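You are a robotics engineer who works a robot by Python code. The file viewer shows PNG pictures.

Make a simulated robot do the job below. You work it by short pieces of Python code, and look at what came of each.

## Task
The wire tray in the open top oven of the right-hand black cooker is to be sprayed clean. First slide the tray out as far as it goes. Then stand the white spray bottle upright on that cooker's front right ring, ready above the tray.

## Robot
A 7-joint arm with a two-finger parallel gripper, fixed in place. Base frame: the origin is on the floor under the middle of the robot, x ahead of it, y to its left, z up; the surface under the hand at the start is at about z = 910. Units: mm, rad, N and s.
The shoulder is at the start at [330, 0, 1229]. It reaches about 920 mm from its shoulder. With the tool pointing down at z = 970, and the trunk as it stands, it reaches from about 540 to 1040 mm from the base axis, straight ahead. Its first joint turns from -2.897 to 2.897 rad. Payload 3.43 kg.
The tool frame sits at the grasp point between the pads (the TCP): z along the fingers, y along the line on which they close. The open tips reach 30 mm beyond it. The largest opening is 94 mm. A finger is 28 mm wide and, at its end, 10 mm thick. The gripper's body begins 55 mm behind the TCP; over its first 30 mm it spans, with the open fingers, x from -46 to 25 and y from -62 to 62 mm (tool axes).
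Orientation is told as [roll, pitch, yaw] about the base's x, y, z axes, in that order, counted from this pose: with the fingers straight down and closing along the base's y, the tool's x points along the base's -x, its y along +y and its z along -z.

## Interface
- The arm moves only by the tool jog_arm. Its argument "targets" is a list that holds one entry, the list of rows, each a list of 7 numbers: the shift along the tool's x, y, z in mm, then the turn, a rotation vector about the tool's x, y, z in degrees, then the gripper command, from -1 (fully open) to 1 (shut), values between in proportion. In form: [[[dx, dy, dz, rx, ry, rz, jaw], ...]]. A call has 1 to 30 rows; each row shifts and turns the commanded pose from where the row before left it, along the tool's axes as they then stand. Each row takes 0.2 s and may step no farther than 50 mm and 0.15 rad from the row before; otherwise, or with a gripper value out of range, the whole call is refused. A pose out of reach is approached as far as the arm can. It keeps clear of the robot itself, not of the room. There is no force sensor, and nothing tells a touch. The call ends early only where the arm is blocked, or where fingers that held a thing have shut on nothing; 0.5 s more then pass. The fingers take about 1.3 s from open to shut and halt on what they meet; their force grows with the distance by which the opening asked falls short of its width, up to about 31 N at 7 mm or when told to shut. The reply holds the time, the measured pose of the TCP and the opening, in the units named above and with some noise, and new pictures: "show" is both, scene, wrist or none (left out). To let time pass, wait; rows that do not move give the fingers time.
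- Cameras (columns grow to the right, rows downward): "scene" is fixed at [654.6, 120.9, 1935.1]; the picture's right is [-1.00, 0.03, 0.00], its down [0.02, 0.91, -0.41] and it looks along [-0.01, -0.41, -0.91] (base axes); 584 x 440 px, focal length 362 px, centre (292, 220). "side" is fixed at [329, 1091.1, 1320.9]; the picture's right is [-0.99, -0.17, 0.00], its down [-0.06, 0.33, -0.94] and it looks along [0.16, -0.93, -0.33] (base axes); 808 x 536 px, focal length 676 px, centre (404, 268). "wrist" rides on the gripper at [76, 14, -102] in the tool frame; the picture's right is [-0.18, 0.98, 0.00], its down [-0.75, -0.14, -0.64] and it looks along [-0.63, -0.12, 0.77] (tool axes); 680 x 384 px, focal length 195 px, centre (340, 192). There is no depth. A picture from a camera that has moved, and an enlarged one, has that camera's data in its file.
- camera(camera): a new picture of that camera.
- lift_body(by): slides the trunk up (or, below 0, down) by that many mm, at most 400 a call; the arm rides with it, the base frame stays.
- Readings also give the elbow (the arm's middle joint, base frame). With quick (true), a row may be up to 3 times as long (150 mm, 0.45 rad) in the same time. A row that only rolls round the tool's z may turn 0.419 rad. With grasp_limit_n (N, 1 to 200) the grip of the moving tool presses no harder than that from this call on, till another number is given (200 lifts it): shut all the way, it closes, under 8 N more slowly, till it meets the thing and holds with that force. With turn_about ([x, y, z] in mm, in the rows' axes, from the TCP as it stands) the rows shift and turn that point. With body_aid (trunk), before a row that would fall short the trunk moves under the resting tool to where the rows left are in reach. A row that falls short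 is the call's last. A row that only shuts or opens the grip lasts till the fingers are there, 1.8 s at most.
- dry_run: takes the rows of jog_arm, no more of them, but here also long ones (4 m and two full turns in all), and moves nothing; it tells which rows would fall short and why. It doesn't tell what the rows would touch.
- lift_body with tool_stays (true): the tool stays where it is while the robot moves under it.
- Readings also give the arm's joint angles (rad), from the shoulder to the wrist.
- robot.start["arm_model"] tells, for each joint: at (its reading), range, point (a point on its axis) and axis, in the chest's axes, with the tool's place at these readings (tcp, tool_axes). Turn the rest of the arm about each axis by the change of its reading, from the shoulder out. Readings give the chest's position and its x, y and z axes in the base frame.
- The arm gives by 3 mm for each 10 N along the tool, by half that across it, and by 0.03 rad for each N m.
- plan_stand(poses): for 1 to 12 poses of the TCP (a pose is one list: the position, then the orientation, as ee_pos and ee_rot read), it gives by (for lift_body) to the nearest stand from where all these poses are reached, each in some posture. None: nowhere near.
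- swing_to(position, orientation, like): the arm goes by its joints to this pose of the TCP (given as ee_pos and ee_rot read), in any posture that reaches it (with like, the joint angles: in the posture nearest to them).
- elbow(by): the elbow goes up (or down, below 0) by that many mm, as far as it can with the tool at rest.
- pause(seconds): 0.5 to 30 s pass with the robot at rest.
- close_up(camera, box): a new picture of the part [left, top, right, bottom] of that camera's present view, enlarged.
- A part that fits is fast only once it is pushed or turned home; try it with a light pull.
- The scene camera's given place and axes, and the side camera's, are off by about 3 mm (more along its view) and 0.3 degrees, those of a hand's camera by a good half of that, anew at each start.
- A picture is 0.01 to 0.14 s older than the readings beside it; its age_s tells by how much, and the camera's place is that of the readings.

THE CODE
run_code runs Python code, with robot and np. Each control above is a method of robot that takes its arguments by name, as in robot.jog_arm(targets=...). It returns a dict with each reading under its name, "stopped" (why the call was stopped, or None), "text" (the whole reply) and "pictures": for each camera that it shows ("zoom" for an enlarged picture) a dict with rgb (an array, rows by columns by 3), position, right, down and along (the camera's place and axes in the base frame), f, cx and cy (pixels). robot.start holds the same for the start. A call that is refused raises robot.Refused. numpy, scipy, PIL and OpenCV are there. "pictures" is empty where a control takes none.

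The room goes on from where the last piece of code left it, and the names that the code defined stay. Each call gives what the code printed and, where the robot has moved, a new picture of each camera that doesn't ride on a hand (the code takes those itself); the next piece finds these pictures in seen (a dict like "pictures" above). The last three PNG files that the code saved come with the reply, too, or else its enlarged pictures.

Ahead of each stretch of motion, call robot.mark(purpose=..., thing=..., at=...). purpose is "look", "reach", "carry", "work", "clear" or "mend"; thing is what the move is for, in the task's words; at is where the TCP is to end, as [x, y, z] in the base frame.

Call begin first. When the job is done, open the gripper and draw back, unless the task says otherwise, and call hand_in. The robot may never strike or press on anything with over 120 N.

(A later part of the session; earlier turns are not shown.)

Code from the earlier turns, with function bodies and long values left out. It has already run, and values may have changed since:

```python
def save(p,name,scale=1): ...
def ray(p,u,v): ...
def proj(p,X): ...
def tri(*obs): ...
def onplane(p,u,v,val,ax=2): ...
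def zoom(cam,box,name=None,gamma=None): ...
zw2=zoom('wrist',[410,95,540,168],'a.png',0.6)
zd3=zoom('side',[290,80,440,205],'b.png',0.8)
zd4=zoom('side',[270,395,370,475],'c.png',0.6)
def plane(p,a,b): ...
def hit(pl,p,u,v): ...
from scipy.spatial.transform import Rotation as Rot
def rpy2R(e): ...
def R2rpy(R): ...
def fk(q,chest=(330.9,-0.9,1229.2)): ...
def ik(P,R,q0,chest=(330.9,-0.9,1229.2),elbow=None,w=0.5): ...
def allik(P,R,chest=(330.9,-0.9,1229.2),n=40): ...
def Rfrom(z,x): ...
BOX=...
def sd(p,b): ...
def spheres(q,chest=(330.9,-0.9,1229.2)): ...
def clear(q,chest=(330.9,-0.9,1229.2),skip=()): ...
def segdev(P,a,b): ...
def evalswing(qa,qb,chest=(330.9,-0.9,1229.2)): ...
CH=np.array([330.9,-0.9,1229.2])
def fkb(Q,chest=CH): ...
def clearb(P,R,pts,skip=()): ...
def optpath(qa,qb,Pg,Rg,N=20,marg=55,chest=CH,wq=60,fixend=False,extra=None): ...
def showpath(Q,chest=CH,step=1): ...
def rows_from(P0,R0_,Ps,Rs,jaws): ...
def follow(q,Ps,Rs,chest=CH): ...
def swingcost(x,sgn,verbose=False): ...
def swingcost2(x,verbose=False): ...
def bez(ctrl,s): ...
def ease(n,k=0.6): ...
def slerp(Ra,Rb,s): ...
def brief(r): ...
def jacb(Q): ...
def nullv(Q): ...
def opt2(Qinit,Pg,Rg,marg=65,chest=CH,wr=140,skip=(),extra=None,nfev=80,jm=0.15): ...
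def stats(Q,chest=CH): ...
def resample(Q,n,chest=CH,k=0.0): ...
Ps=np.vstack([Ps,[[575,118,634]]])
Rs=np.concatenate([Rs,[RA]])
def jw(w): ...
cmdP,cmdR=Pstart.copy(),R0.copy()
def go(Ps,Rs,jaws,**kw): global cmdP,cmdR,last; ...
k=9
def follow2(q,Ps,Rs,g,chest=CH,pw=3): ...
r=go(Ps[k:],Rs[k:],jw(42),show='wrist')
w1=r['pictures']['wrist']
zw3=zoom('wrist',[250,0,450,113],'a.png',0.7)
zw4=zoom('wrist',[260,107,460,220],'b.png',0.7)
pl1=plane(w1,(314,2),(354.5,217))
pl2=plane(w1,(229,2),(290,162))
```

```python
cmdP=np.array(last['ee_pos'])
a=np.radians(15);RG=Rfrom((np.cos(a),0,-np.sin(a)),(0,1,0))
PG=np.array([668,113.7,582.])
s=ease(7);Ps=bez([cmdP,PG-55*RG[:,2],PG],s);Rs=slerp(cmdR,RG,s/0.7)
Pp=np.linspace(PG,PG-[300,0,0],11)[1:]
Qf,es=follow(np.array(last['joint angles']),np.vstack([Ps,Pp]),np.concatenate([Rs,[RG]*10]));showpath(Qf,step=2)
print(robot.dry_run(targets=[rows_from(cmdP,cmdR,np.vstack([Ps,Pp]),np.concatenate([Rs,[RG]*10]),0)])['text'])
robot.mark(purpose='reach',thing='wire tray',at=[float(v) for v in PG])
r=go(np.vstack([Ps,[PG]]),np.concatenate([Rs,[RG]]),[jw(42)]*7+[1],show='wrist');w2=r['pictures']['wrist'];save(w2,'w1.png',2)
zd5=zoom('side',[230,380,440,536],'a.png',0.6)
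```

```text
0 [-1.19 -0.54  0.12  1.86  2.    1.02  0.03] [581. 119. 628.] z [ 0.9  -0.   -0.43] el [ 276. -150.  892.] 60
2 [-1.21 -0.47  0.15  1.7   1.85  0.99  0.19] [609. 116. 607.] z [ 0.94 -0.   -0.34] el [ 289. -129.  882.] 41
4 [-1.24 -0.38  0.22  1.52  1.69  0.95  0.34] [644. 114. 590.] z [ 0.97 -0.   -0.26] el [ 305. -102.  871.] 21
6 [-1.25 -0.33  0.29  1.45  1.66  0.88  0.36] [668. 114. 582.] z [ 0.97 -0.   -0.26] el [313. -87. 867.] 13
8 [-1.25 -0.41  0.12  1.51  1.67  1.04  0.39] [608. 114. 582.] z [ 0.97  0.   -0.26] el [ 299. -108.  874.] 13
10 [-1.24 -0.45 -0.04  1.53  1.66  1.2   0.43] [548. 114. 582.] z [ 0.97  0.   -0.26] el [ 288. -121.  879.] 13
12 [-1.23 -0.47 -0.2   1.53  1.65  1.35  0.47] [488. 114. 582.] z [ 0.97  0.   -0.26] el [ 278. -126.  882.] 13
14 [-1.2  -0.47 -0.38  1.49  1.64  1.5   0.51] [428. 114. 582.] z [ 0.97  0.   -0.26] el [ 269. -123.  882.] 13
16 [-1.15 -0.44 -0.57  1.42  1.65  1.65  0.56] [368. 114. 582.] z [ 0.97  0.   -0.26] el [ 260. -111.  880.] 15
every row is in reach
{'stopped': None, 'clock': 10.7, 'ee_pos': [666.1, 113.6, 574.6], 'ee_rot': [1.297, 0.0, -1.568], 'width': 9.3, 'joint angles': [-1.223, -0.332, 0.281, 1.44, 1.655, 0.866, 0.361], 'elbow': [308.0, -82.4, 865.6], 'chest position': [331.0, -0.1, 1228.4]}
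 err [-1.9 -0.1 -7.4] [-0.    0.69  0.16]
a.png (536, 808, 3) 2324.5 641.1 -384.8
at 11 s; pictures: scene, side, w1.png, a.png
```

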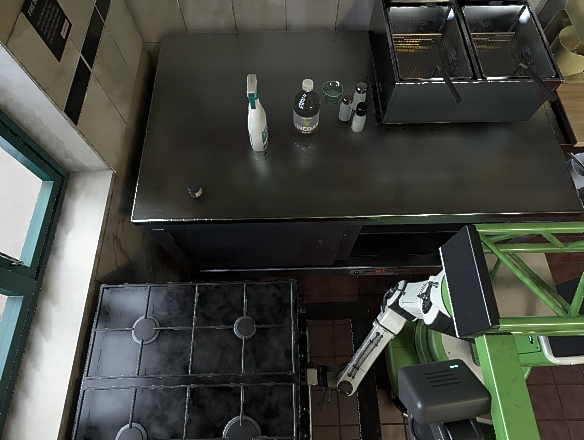

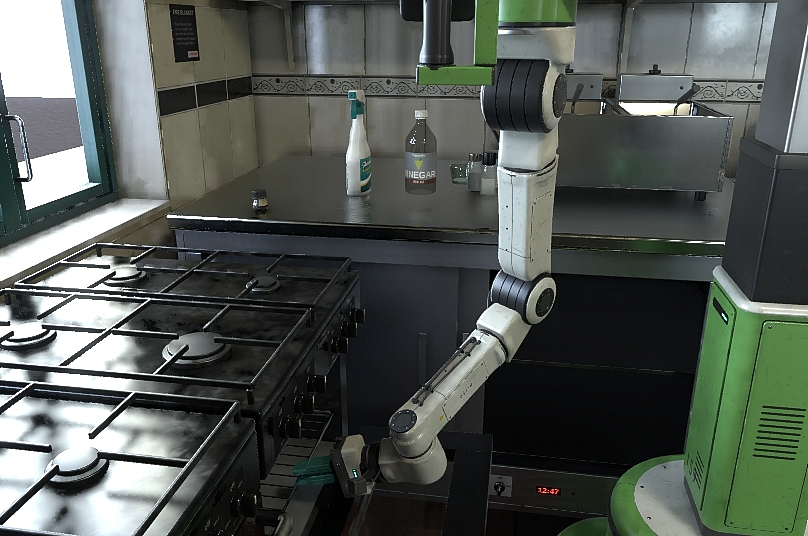

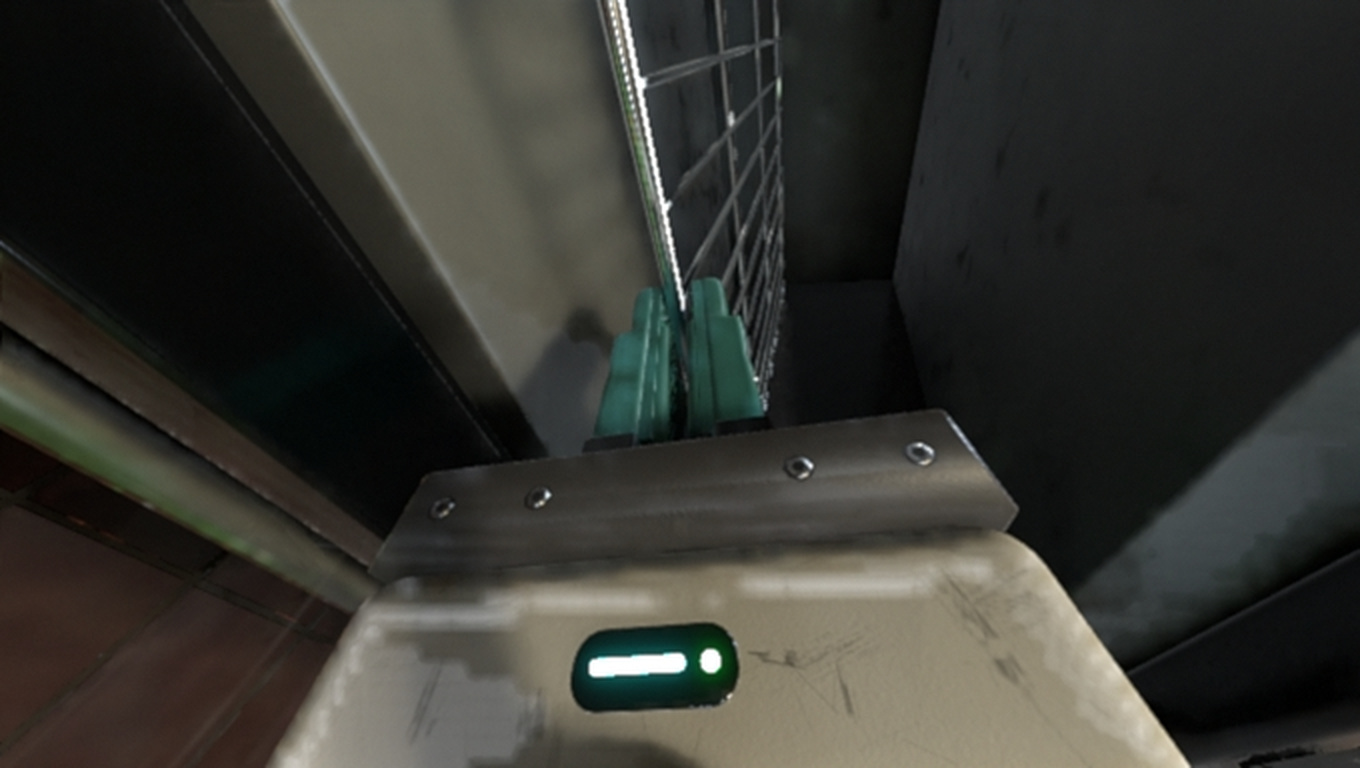

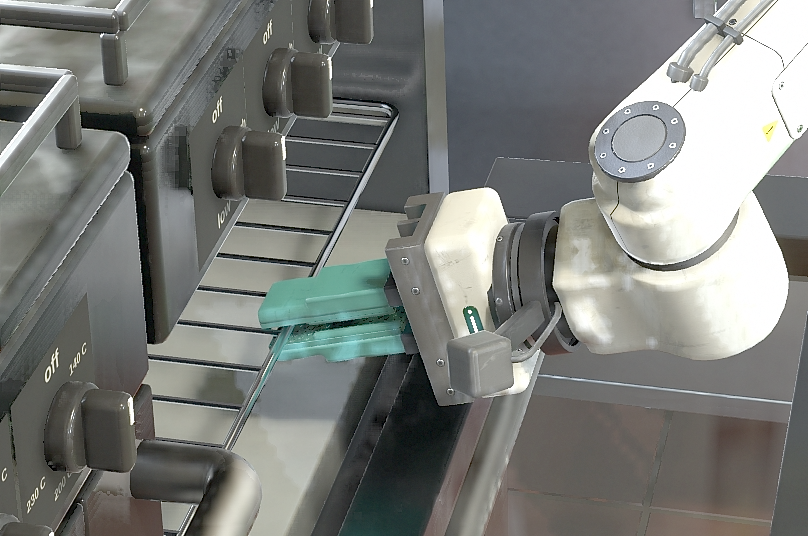

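```python
zw5=zoom('wrist',[270,110,410,190],'a.png',0.7)
pl3=plane(w2,(306.5,2),(337,145))
print([hit(pl3,zd4,*q) for q in [(484,130),(398,298),(305,481)]])
print([hit(pl3,zw2,*q) for q in [(128,231),(281,205),(521,166)]])
print([hit(pl3,zw3,*q) for q in [(210,2),(284,380)]])
zs4=zoom('scene',[280,340,400,430],'b.png',0.7)
```

```text
a.png (384, 680, 3) 935.6 340.0 393.6
[array([676.6, -77.8, 574.6]), array([677.1,  13.5, 574.5]), array([677.4, 101.1, 574.5])]
[array([682. ,   5.6, 572.6]), array([681.4, 123.9, 572.9]), array([682.5, 302.5, 572.7])]
[array([690.1, 218.8, 569.6]), array([686.3, 125.3, 571. ])]
b.png (440, 584, 3) 1759.4 58.4 -583.0
at 11 s; pictures: a.png, b.png
```

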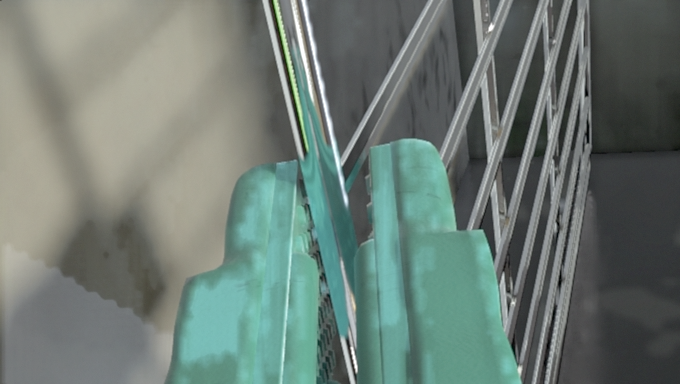

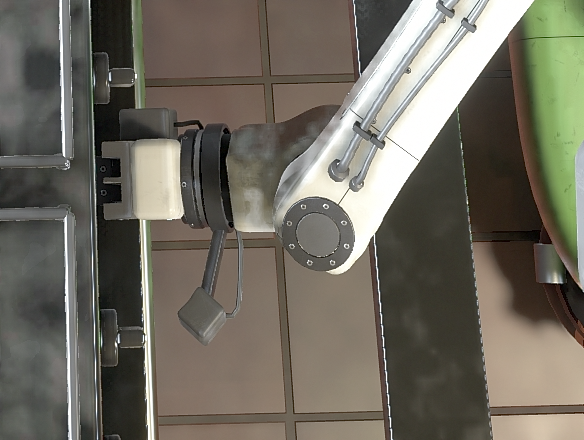

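```python
robot.mark(purpose='work',thing='wire tray',at=[440,114,575])
xs=[667,663,653,638,620,600,580,560,542,528,520]
Ps=np.array([[x,113.7,575.3] for x in xs])
r=go(Ps,[RG]*len(Ps),1,show='wrist');w3=r['pictures']['wrist'];save(w3,'w1.png',2)
```

```text
{'stopped': None, 'clock': 13.2, 'ee_pos': [521.6, 112.9, 574.4], 'ee_rot': [1.321, -0.002, -1.579], 'width': 8.7, 'joint angles': [-1.222, -0.445, -0.117, 1.487, 1.632, 1.269, 0.478], 'elbow': [284.7, -116.3, 877.1], 'chest position': [330.2, -0.8, 1229.1]}
 err [ 1.6 -0.8 -0.9] [-0.12 -0.69 -0.47]
at 13 s; pictures: scene, side, w1.png
```

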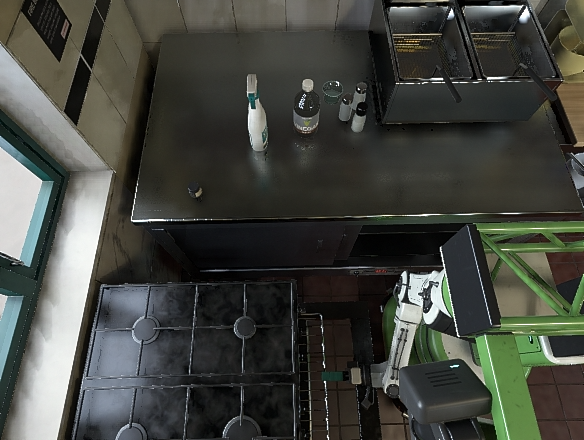

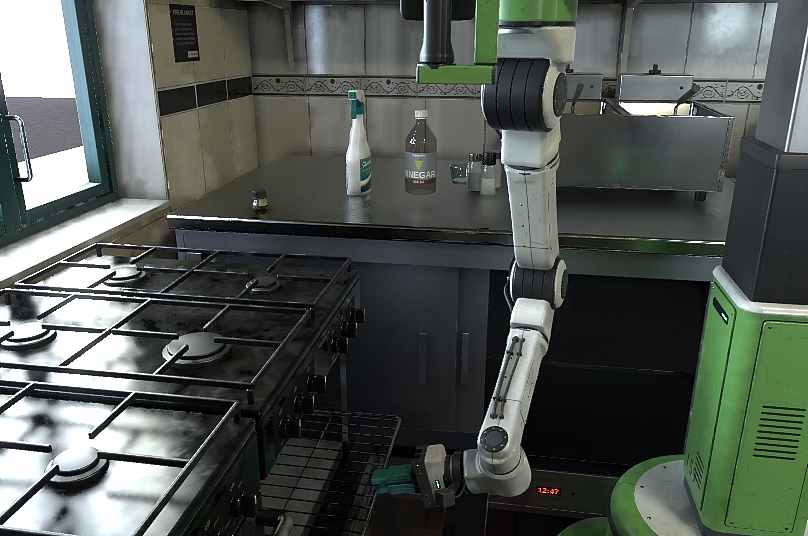

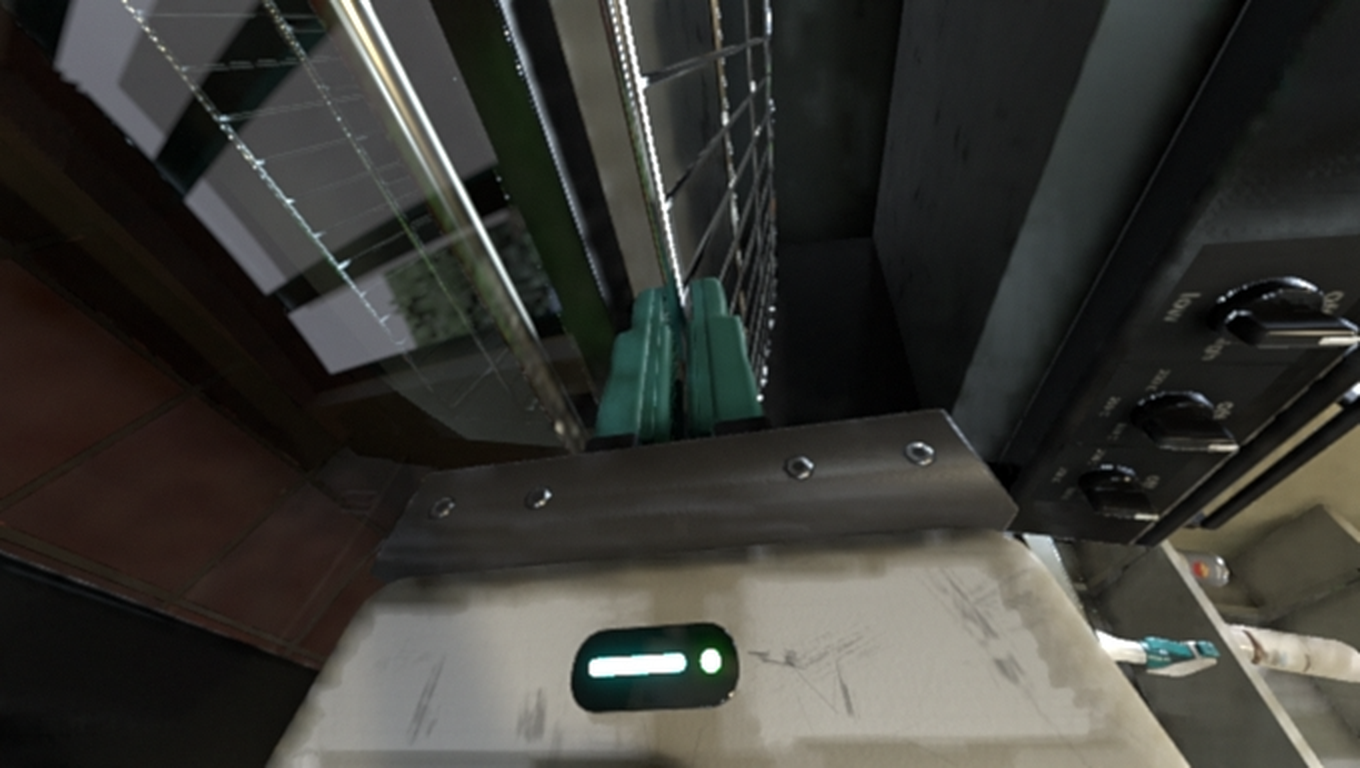

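```python
for i in range(14):
    P=cmdP+[-15,-0.08,-0.03]
    r=go([P],[RG],1)
    lag=r['ee_pos'][0]-cmdP[0]
    if r['stopped'] or lag>4.5 or abs(r['width']-8.7)>0.7: break
w4=robot.camera(camera='wrist')['pictures']['wrist'];save(w4,'w1.png',2)
```

```text
{'stopped': None, 'clock': 13.8, 'ee_pos': [507.8, 111.9, 574.9], 'ee_rot': [1.321, -0.002, -1.579], 'width': 8.7, 'joint angles': [-1.211, -0.45, -0.161, 1.487, 1.628, 1.304, 0.487], 'elbow': [279.7, -119.3, 882.1], 'chest position': [330.3, -0.8, 1229.1]}
 err [ 2.8  -1.72 -0.37] [-0.12 -0.69 -0.47]
{'stopped': None, 'clock': 14.4, 'ee_pos': [493.2, 111.8, 574.7], 'ee_rot': [1.321, -0.002, -1.579], 'width': 8.7, 'joint angles': [-1.229, -0.452, -0.192, 1.485, 1.637, 1.351, 0.496], 'elbow': [278.7, -120.9, 878.5], 'chest position': [330.3, -0.8, 1228.7]}
 err [ 3.2  -1.74 -0.54] [-0.12 -0.69 -0.47]
{'stopped': None, 'clock': 15.0, 'ee_pos': [475.6, 113.0, 574.8], 'ee_rot': [1.323, -0.002, -1.579], 'width': 8.6, 'joint angles': [-1.216, -0.454, -0.241, 1.475, 1.63, 1.389, 0.508], 'elbow': [275.4, -118.6, 882.2], 'chest position': [330.2, -0.6, 1228.7]}
 err [ 0.6  -0.46 -0.41] [-0.12 -0.8  -0.47]
{'stopped': None, 'clock': 15.6, 'ee_pos': [462.3, 111.5, 575.5], 'ee_rot': [1.323, -0.002, -1.579], 'width': 8.6, 'joint angles': [-1.204, -0.454, -0.286, 1.468, 1.627, 1.422, 0.517], 'elbow': [273.7, -116.2, 879.9], 'chest position': [330.2, -0.8, 1228.7]}
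 err [ 2.3  -1.88  0.32] [-0.12 -0.8  -0.47]
{'stopped': None, 'clock': 16.3, 'ee_pos': [444.8, 112.8, 574.1], 'ee_rot': [1.323, -0.002, -1.575], 'width': 8.6, 'joint angles': [-1.215, -0.45, -0.33, 1.457, 1.635, 1.473, 0.529], 'elbow': [271.8, -120.3, 881.0], 'chest position': [330.2, -0.7, 1228.6]}
 err [-0.2  -0.5  -1.05] [-0.12 -0.8  -0.24]
{'stopped': None, 'clock': 16.9, 'ee_pos': [430.2, 112.5, 573.8], 'ee_rot': [1.325, -0.005, -1.576], 'width': 8.6, 'joint angles': [-1.201, -0.449, -0.377, 1.443, 1.634, 1.508, 0.539], 'elbow': [269.5, -115.2, 878.5], 'chest position': [330.2, -0.9, 1228.6]}
 err [ 0.2  -0.72 -1.32] [-0.29 -0.92 -0.3 ]
{'stopped': None, 'clock': 17.3, 'ee_pos': [414.9, 113.1, 574.7], 'ee_rot': [1.328, 0.0, -1.577], 'width': 8.6, 'joint angles': [-1.183, -0.443, -0.428, 1.426, 1.63, 1.543, 0.552], 'elbow': [265.9, -112.2, 877.6], 'chest position': [330.1, -0.8, 1228.7]}
 err [-0.1  -0.04 -0.39] [-0.   -1.09 -0.36]
{'stopped': None, 'clock': 18.0, 'ee_pos': [407.7, 112.5, 575.9], 'ee_rot': [1.327, -0.001, -1.582], 'width': 6.8, 'joint angles': [-1.166, -0.442, -0.457, 1.422, 1.63, 1.564, 0.553], 'elbow': [265.2, -110.3, 880.2], 'chest position': [330.7, -0.3, 1228.5]}
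 err [ 7.7  -0.56  0.84] [-0.06 -1.03 -0.64]
at 18 s; pictures: scene, side, w1.png
```

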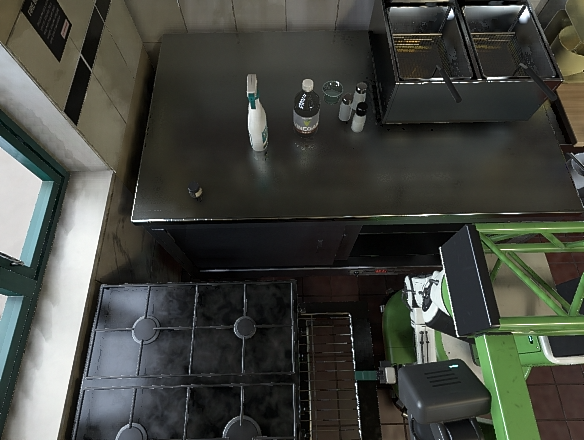

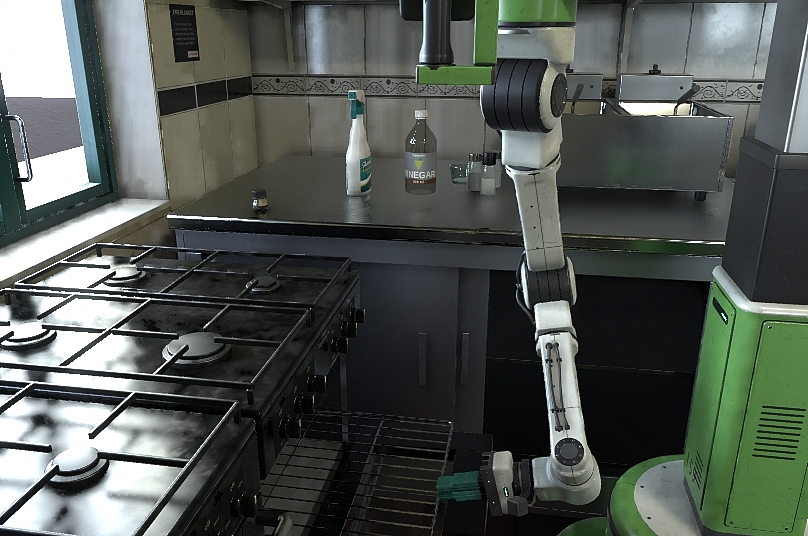

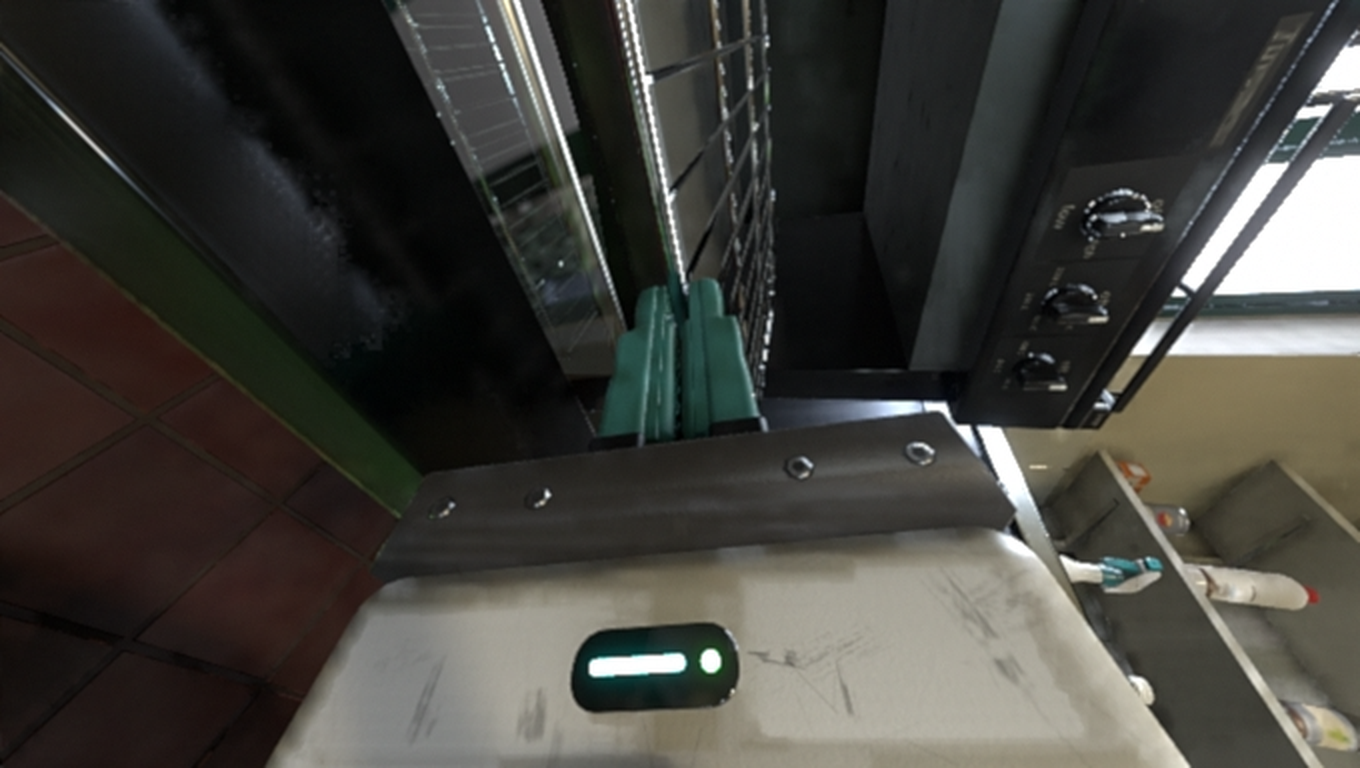

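```python
zs5=zoom('scene',[280,295,400,385],'c.png',0.7)
zs6=zoom('scene',[208,70,308,156],'a.png',1.2)
zd6=zoom('side',[300,130,420,205],'b.png',1.2)
b=np.radians(12);RB=Rfrom((0,-np.cos(b),-np.sin(b)),(0,0,1))
qa,_=follow(np.array(last['joint angles']),[np.array([378,113,581.])],[RG]);qa=qa[0]
CH2=CH+[0,0,160]
BOX['tray']=((420,-110,500),(700,335,580))
Q3,c3=opt2(np.linspace(qa,[0.06,0.62,1.08,1.59,2.14,0.8,0.46],13),np.array([740,-520,1026]),RB,marg=60,chest=CH2,jm=0.2);print(round(c3),stats(Q3));showpath(Q3,CH2)
Rz=lambda d:Rot.from_euler('z',d,degrees=True).as_matrix()
s=ease(16);Ps=bez([[745,-635,1000],[745,-635,1100],[775,-15,1130],[775,-15,985]],s);Rs=slerp(RB,Rz(45)@RB,s)
Qf,es=follow2(Q3[-1],Ps,Rs,0.06,CH2,1);print(es.max());showpath(Qf,CH2,3)
```

```text
c.png (440, 584, 3) 1759.4 58.4 -364.0
a.png (440, 584, 3) 1849.6 466.0 767.4
b.png (536, 808, 3) 4555.4 700.3 944.7
10988 ('L', 871, 'rot', np.float64(2.43))
0 [-1.15 -0.45 -0.54  1.43  1.64  1.62  0.55] [378. 113. 741.] z [ 0.97  0.   -0.26] el [ 260. -113. 1041.] 98
1 [-1.13 -0.54 -0.43  1.66  1.59  1.69  0.54] [412.  85. 797.] z [ 0.97 -0.18 -0.18] el [ 248. -141. 1054.] 131
2 [-1.1  -0.62 -0.34  1.87  1.55  1.75  0.54] [445.  55. 854.] z [ 0.93 -0.35 -0.12] el [ 235. -161. 1067.] 126
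3 [-1.06 -0.67 -0.24  2.06  1.53  1.79  0.53] [479.  21. 908.] z [ 0.86 -0.51 -0.07] el [ 224. -172. 1076.] 91
4 [-1.   -0.69 -0.12  2.21  1.54  1.81  0.53] [514. -16. 956.] z [ 0.75 -0.66 -0.04] el [ 215. -172. 1079.] 59
5 [-0.93 -0.66  0.04  2.31  1.59  1.8   0.54] [553. -59. 995.] z [ 0.62 -0.79 -0.01] el [ 214. -159. 1072.] 58
6 [-0.85 -0.57  0.24  2.32  1.66  1.75  0.57] [ 594. -108. 1020.] z [ 0.47 -0.88  0.  ] el [ 226. -135. 1058.] 59
7 [-0.78 -0.45  0.45  2.27  1.74  1.66  0.61] [ 635. -163. 1034.] z [ 0.33 -0.94 -0.  ] el [ 250. -104. 1040.] 70
8 [-0.71 -0.29  0.67  2.17  1.81  1.52  0.67] [ 670. -226. 1041.] z [ 0.2  -0.98 -0.03] el [ 288.  -68. 1025.] 81
9 [-0.63 -0.09  0.87  2.04  1.85  1.31  0.72] [ 698. -294. 1041.] z [ 0.11 -0.99 -0.07] el [ 339.  -30. 1018.] 96
10 [-0.47  0.13  1.01  1.9   1.85  1.05  0.76] [ 716. -365. 1038.] z [ 0.05 -0.99 -0.12] el [ 406.    2. 1024.] 96
11 [-0.23  0.35  1.05  1.73  1.83  0.81  0.8 ] [ 729. -440. 1032.] z [ 0.01 -0.99 -0.16] el [ 478.   -0. 1047.] 81
12 [0.04 0.54 1.04 1.51 1.83 0.61 0.84] [ 740. -520. 1026.] z [ 0.   -0.98 -0.21] el [ 537.  -42. 1081.] 83
0.06406121706755398
0 [0.47 0.76 0.85 1.01 1.55 0.43 1.08] [ 745. -633. 1009.] z [ 0.02 -0.98 -0.21] el [ 562. -151. 1139.] 60
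3 [0.34 0.53 0.79 1.43 2.22 0.51 0.54] [ 748. -574. 1049.] z [ 0.15 -0.97 -0.21] el [ 519.  -96. 1082.] 84
6 [0.05 0.16 0.66 1.96 2.39 0.86 0.56] [ 756. -400. 1081.] z [ 0.32 -0.93 -0.21] el [ 418.  -28. 1028.] 126
9 [-0.23 -0.08  0.33  2.22  2.14  1.21  0.83] [ 767. -181. 1076.] z [ 0.48 -0.85 -0.21] el [ 340.  -11. 1017.] 138
12 [-0.37 -0.11  0.1   2.14  1.96  1.32  1.02] [ 774.  -44. 1033.] z [ 0.62 -0.76 -0.21] el [ 329.   -5. 1017.] 103
15 [-0.38 -0.14  0.04  2.03  1.94  1.23  1.14] [775. -15. 985.] z [ 0.69 -0.69 -0.21] el [ 317.   -8. 1017.] 55
at 18 s; pictures: c.png, a.png, b.png
```

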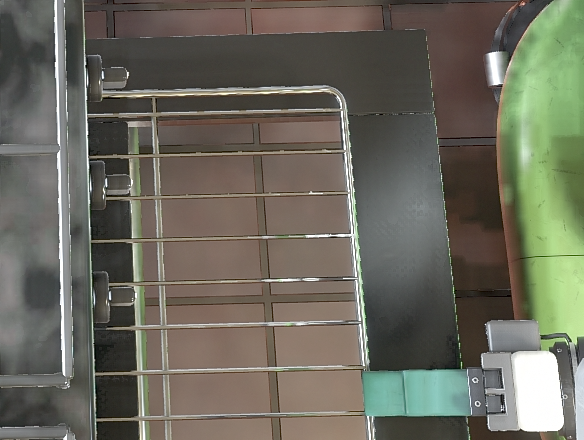

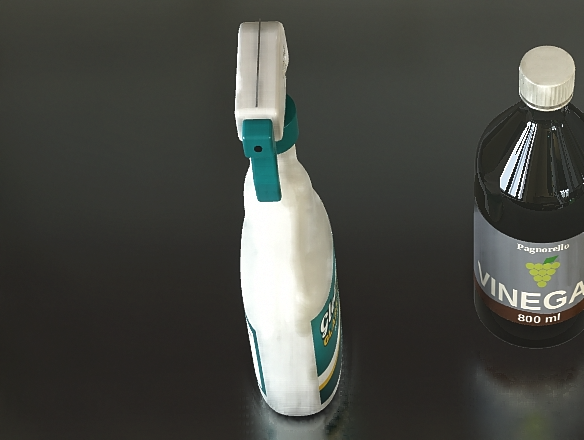

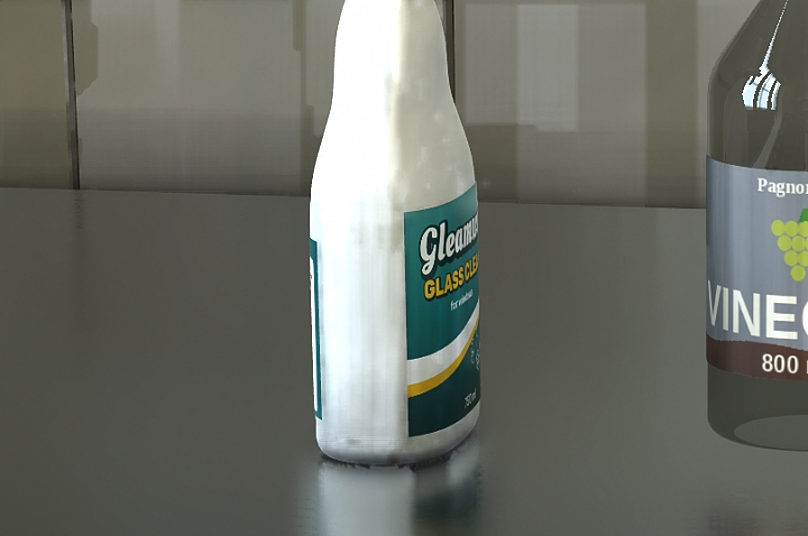

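```python
print('label top R',tri((zd6,404,212),(zs6,313,319)),'L',tri((zd6,317,241),(zs6,256,331)))
print('label bot R',tri((zd6,409,437),(zs6,321,404)),'L',tri((zd6,322,419),(zs6,267,396)))
robot.mark(purpose='clear',thing='wire tray',at=[378,113,581])
r=go([cmdP,cmdP+[-10,0,2.7],np.array([378,113,581.])],[RG]*3,jw(40))
robot.mark(purpose='reach',thing='white spray bottle',at=[745,-638,1000])
r=robot.lift_body(by=160);brief(r);last=r
cmdP=np.array(r['ee_pos']);CH2=np.array(r['chest position'])
Qn,Ps,Rs=resample(Q3,22,CH2,k=0.15)
ok=True
for g,pw in((0,1),(0.06,1),(0.12,5)):
    Qf,es=follow2(np.array(r['joint angles']),Ps,Rs,g,CH2,pw);cl=clearb(*fkb(Qf,CH2)).min();print(cl,es.max(),Qf[-1]);ok&=cl>45 and es.max()<1
rows=np.array(rows_from(cmdP,cmdR,Ps,Rs,-1));print(np.linalg.norm(rows[:,:3],axis=1).max(),np.linalg.norm(rows[:,3:6],axis=1).max())
t=robot.dry_run(targets=[rows.tolist()])['text'];print(t)
if ok and 'every row' in t:
    r=go(Ps,Rs,-1,show='wrist');w5=r['pictures']['wrist'];save(w5,'w1.png',2)
```

```text
label top R (array([ 729.8, -600.4, 1005.4]), [0.2, 0.2]) L (array([ 765.6, -602.2,  992.7]), [1.0, 1.0])
label bot R (array([ 730.4, -599.5,  917.8]), [1.0, 1.0]) L (array([ 765.7, -603.2,  922.8]), [0.8, 0.8])
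{'stopped': None, 'clock': 19.6, 'ee_pos': [377.7, 110.3, 580.0], 'ee_rot': [1.307, -0.001, -1.572], 'width': 39.9, 'joint angles': [-1.171, -0.449, -0.532, 1.435, 1.651, 1.625, 0.552], 'elbow': [262.6, -113.4, 880.7], 'chest position': [329.0, 0.4, 1228.9]}
 err [-0.3 -2.7 -1. ] [-0.06  0.11 -0.07]
{'stopped': None, 'clock': 22.1, 'ee_pos': [378.8, 112.2, 740.9], 'ee_rot': [1.309, -0.002, -1.575], 'width': 39.9, 'joint angles': [-1.178, -0.447, -0.529, 1.435, 1.655, 1.628, 0.552], 'elbow': [261.4, -111.7, 1038.6], 'chest position': [330.6, 0.1, 1389.6]}
55.433453622083576 0.00665238958822648 [0.06 0.53 1.   1.5  1.84 0.63 0.85]
55.43249744751462 0.003680017335001974 [0.27 0.43 0.65 1.5  1.93 0.79 0.93]
55.4327215384434 0.00475152710057404 [0.17 0.47 0.81 1.5  1.89 0.72 0.89]
44.56091952271779 7.68900589221951
every row is in reach
{'stopped': None, 'clock': 26.9, 'ee_pos': [738.1, -521.1, 1026.6], 'ee_rot': [-0.017, 1.359, 1.549], 'width': 93.5, 'joint angles': [0.096, 0.51, 0.942, 1.504, 1.857, 0.667, 0.866], 'elbow': [529.6, -48.8, 1078.4], 'chest position': [330.7, 0.3, 1389.8]}
 err [-1.54 -2.28  0.16] [ 0.14 -0.24 -0.32]
at 27 s; pictures: scene, side, w1.png
```

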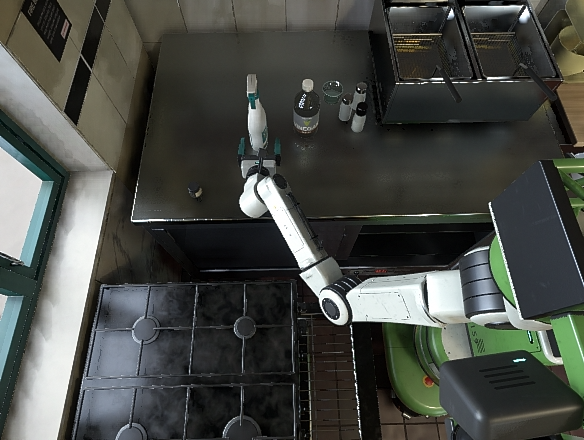

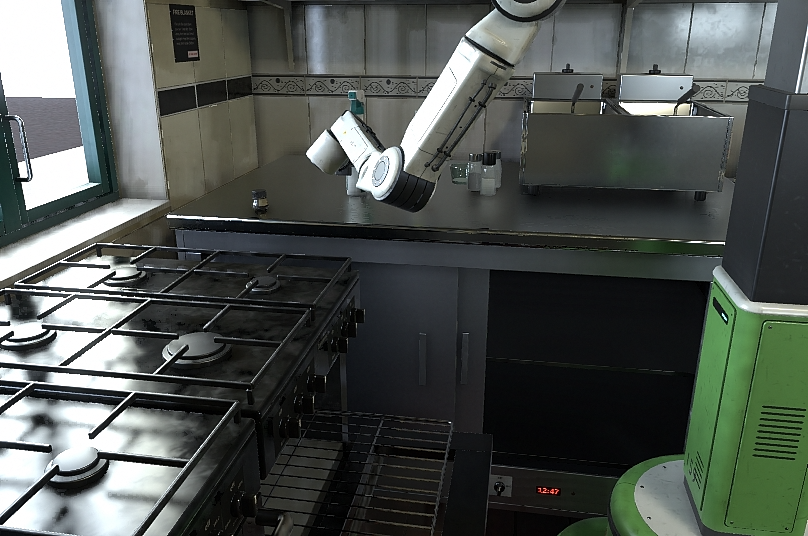

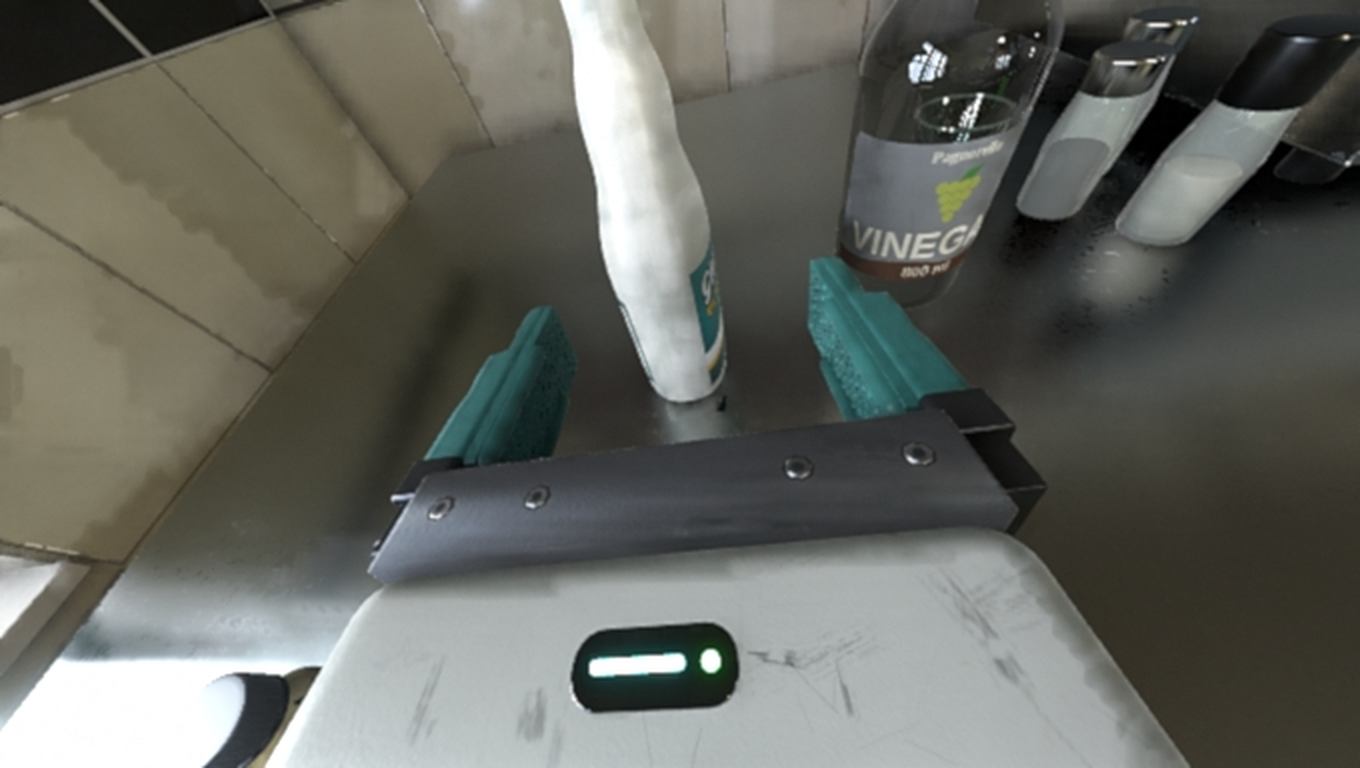

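```python
zw6=zoom('wrist',[240,100,440,213],'a.png',1.2)
print(tri((zd6,404,212),(zs6,313,319),(w5,345,138)),tri((zd6,317,241),(zs6,256,331),(w5,312,152.5)))
print(tri((zd6,404,212),(w5,345,138)),tri((zd6,409,437),(w5,356.5,191.5)))
print('base front wrist',onplane(w5,340,201,910),onplane(w5,340,201,905))
for y in (-620,-645,-670): print(y,'side',onplane(zd6,311,300,y,1),onplane(zd6,481,300,y,1),'scene',onplane(zs6,241,265,y,1),onplane(zs6,336,275,y,1),'wrist',onplane(w5,304,138,y,1),onplane(w5,357.5,130,y,1))
print('collar',onplane(zd3,399,130,-645,1),onplane(zd3,351,178,-645,1),onplane(zd3,395,165,-645,1))
```

```text
a.png (384, 680, 3) 662.4 340.0 312.6
(array([ 730.8, -600.4, 1004.9]), [1.2, 0.8, 2.0]) (array([ 767. , -601.3,  993.1]), [2.5, 0.6, 3.1])
(array([ 731.1, -599.8, 1005. ]), [1.6, 1.6]) (array([ 730.3, -598.6,  917.9]), [1.1, 1.1])
base front wrist [ 755.6 -592.3  910. ] [ 756.3 -595.9  905. ]
-620 side [ 772.3 -620.   966.2] [ 704.4 -620.   968.4] scene [ 771.8 -620.  1033.5] [ 714.8 -620.  1022.3] wrist [ 778.2 -620.   999.2] [ 718.8 -620.   996.6]
-645 side [ 778.8 -645.   961. ] [ 709.9 -645.   963.3] scene [ 775.7 -645.  1003.1] [ 716.8 -645.   991.5] wrist [ 785.8 -645.   982.1] [ 718.3 -645.   979.2]
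-670 side [ 785.2 -670.   955.8] [ 715.4 -670.   958.1] scene [ 779.7 -670.   972.7] [ 718.8 -670.   960.7] wrist [ 793.5 -670.   965. ] [ 717.8 -670.   961.8]
collar [ 727.2 -645.  1123.8] [ 757.6 -645.  1094.7] [ 730.1 -645.  1103.1]
at 27 s; pictures: a.png
```

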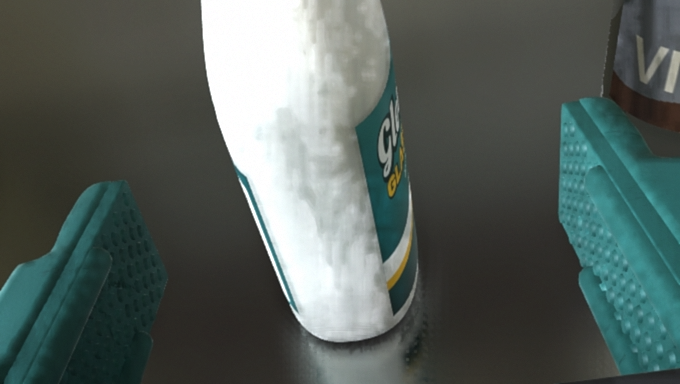

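```python
cmdP=cmdP+[-1,-1,0]
RBg=Rz(-2.0)@RB;PB=np.array([748,-632,989.])
s=ease(7);Ps=bez([cmdP,PB-70*RBg[:,2],PB],s);Rs=slerp(cmdR,RBg,s/0.5)
robot.mark(purpose='reach',thing='white spray bottle',at=[float(v) for v in PB])
r=go(np.vstack([Ps,[PB]]),np.concatenate([Rs,[RBg]]),[-1]*7+[1],show='wrist');w6=r['pictures']['wrist'];save(w6,'w1.png',2);rg=r
zs7=zoom('scene',[208,70,308,156],'a.png',1.0)
```

```text
{'stopped': None, 'clock': 30.1, 'ee_pos': [749.9, -633.7, 988.1], 'ee_rot': [0.012, 1.363, 1.55], 'width': 60.4, 'joint angles': [0.569, 0.822, 0.688, 0.768, 1.319, 0.579, 1.424], 'elbow': [561.0, -177.6, 1161.2], 'chest position': [330.9, -0.0, 1389.7]}
 err [ 1.9 -1.7 -0.9] [-0.09  0.14  0.14]
a.png (440, 584, 3) 1849.6 466.0 767.4
at 30 s; pictures: scene, side, w1.png, a.png
```

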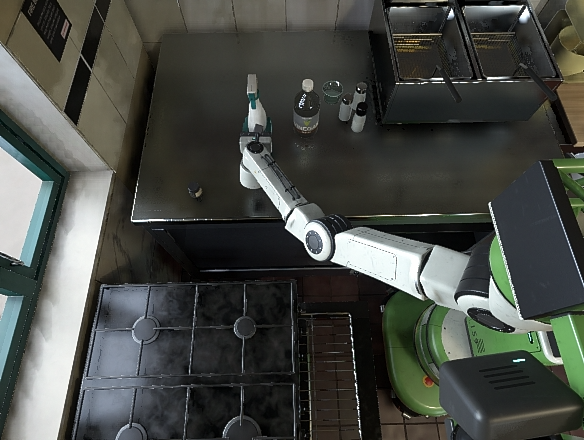

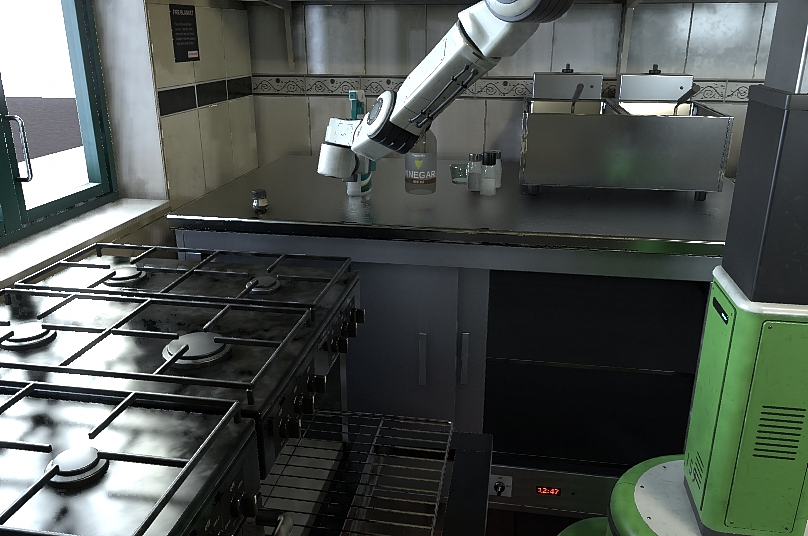

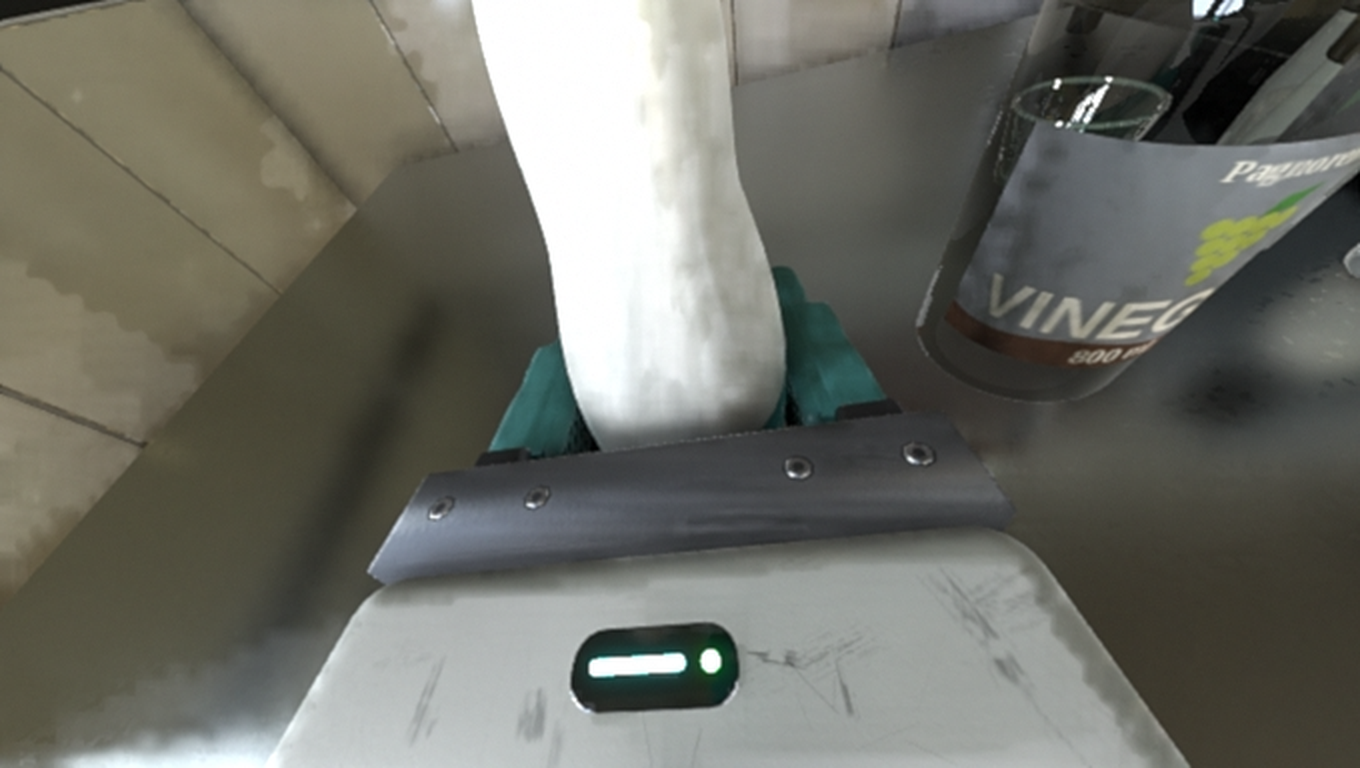

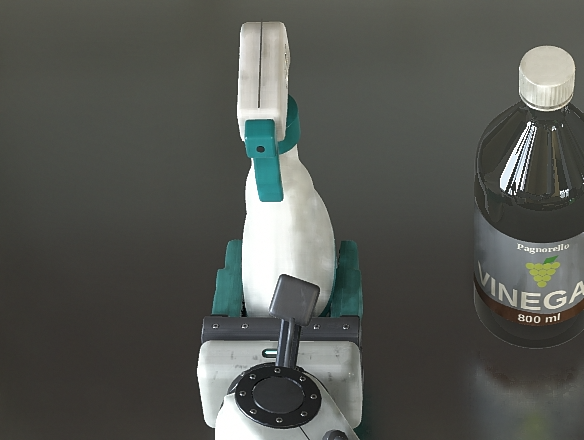

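```python
RP=Rz(45)@RB;PH=np.array([774.5,-14.5,995.])
s=ease(22,0.9);Ps=bez([PB,PB+[0,0,110],PH+[0,0,90],PH],s);Rs=slerp(RBg,RP,(s-0.08)/0.85)
for g,pw in((0,1),(0.06,1)):
    Qf,es=follow2(np.array(last['joint angles']),Ps,Rs,g,CH2,pw);print(clearb(*fkb(Qf,CH2)).min(1).round(),es.max())
t=robot.dry_run(targets=[rows_from(cmdP,cmdR,Ps,Rs,1)])['text'];print(t)
robot.mark(purpose='carry',thing='white spray bottle',at=[774.5,-14.5,974])
if 'every row' in t:
    r=go(Ps,Rs,1,show='wrist');w7=r['pictures']['wrist'];save(w7,'w1.png',2)
    zd7=zoom('side',[195,220,335,313],'a.png',0.8)
    zs8=zoom('scene',[195,275,315,385],'b.png',0.8)
```

```text
[ 49.  55.  64.  69.  75.  87. 105. 113. 117. 119. 125. 128. 128. 125. 117. 108.  98.  89.  80.  73.  68.  65.] 0.027947707037118286
[ 49.  55.  64.  69.  75.  87. 105. 113. 116. 119. 125. 128. 128. 125. 117. 108.  98.  89.  80.  73.  68.  65.] 0.029849995721885608
every row is in reach
Traceback (most recent call last):
  File "code32", line 8, in <module>
    r=go(Ps,Rs,1,show='wrist');w7=r['pictures']['wrist'];save(w7,'w1.png',2)
  File "code19", line 9, in go
    last=robot.jog_arm(targets=[rows_from(cmdP,cmdR,Ps,Rs,jaws)],**kw)
Refused: row 9 steps farther than a row can; nothing moved
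at 30 s; pictures: scene, side
```

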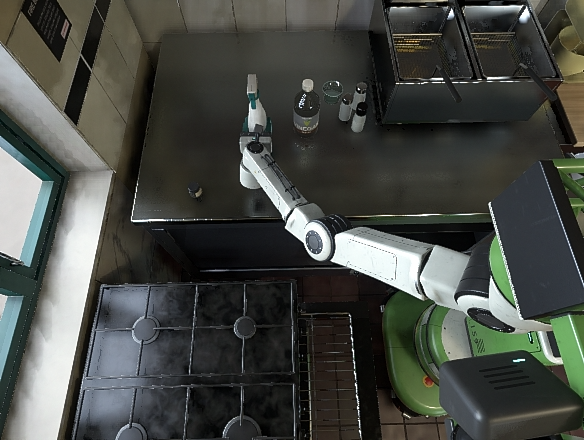

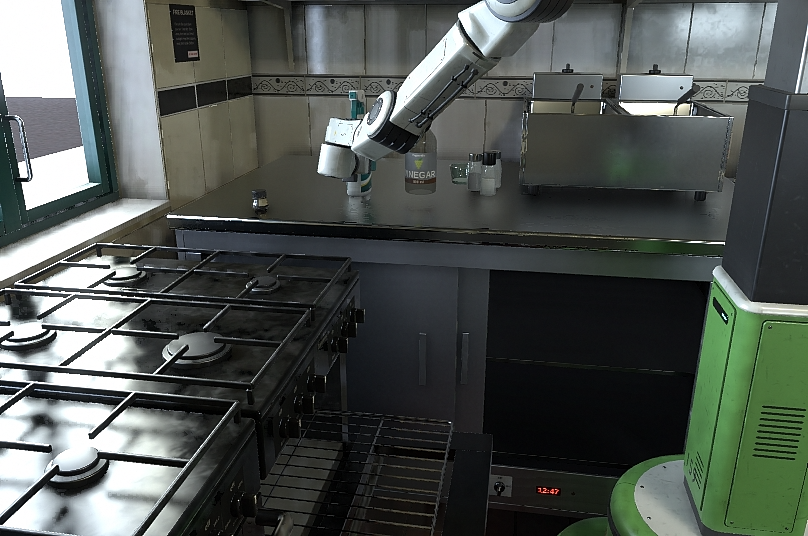

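```python
s=ease(26,0.5);Ps=bez([PB,PB+[0,0,110],PH+[0,0,90],PH],s);Rs=slerp(RBg,RP,(s-0.08)/0.85)
print(np.linalg.norm(np.diff(Ps,axis=0),axis=1).max())
r=go(Ps,Rs,1,show='wrist');w7=r['pictures']['wrist'];save(w7,'w1.png',2)
zd7=zoom('side',[195,220,335,313],'a.png',0.8)
zs8=zoom('scene',[195,275,315,385],'b.png',0.8)
```

```text
44.393310367609295
{'stopped': None, 'clock': 35.8, 'ee_pos': [772.4, -14.5, 994.0], 'ee_rot': [0.002, 1.362, 2.357], 'width': 60.4, 'joint angles': [-0.791, -0.154, 0.408, 2.061, 1.972, 1.3, 1.134], 'elbow': [325.2, -27.2, 1017.4], 'chest position': [331.0, 0.2, 1389.5]}
 err [-2.1  0.  -1. ] [-0.04 -0.01 -0.07]
a.png (536, 808, 3) 3899.2 1205.1 276.6
b.png (440, 584, 3) 1446.1 440.0 -220.0
at 36 s; pictures: scene, side, w1.png, a.png, b.png
```

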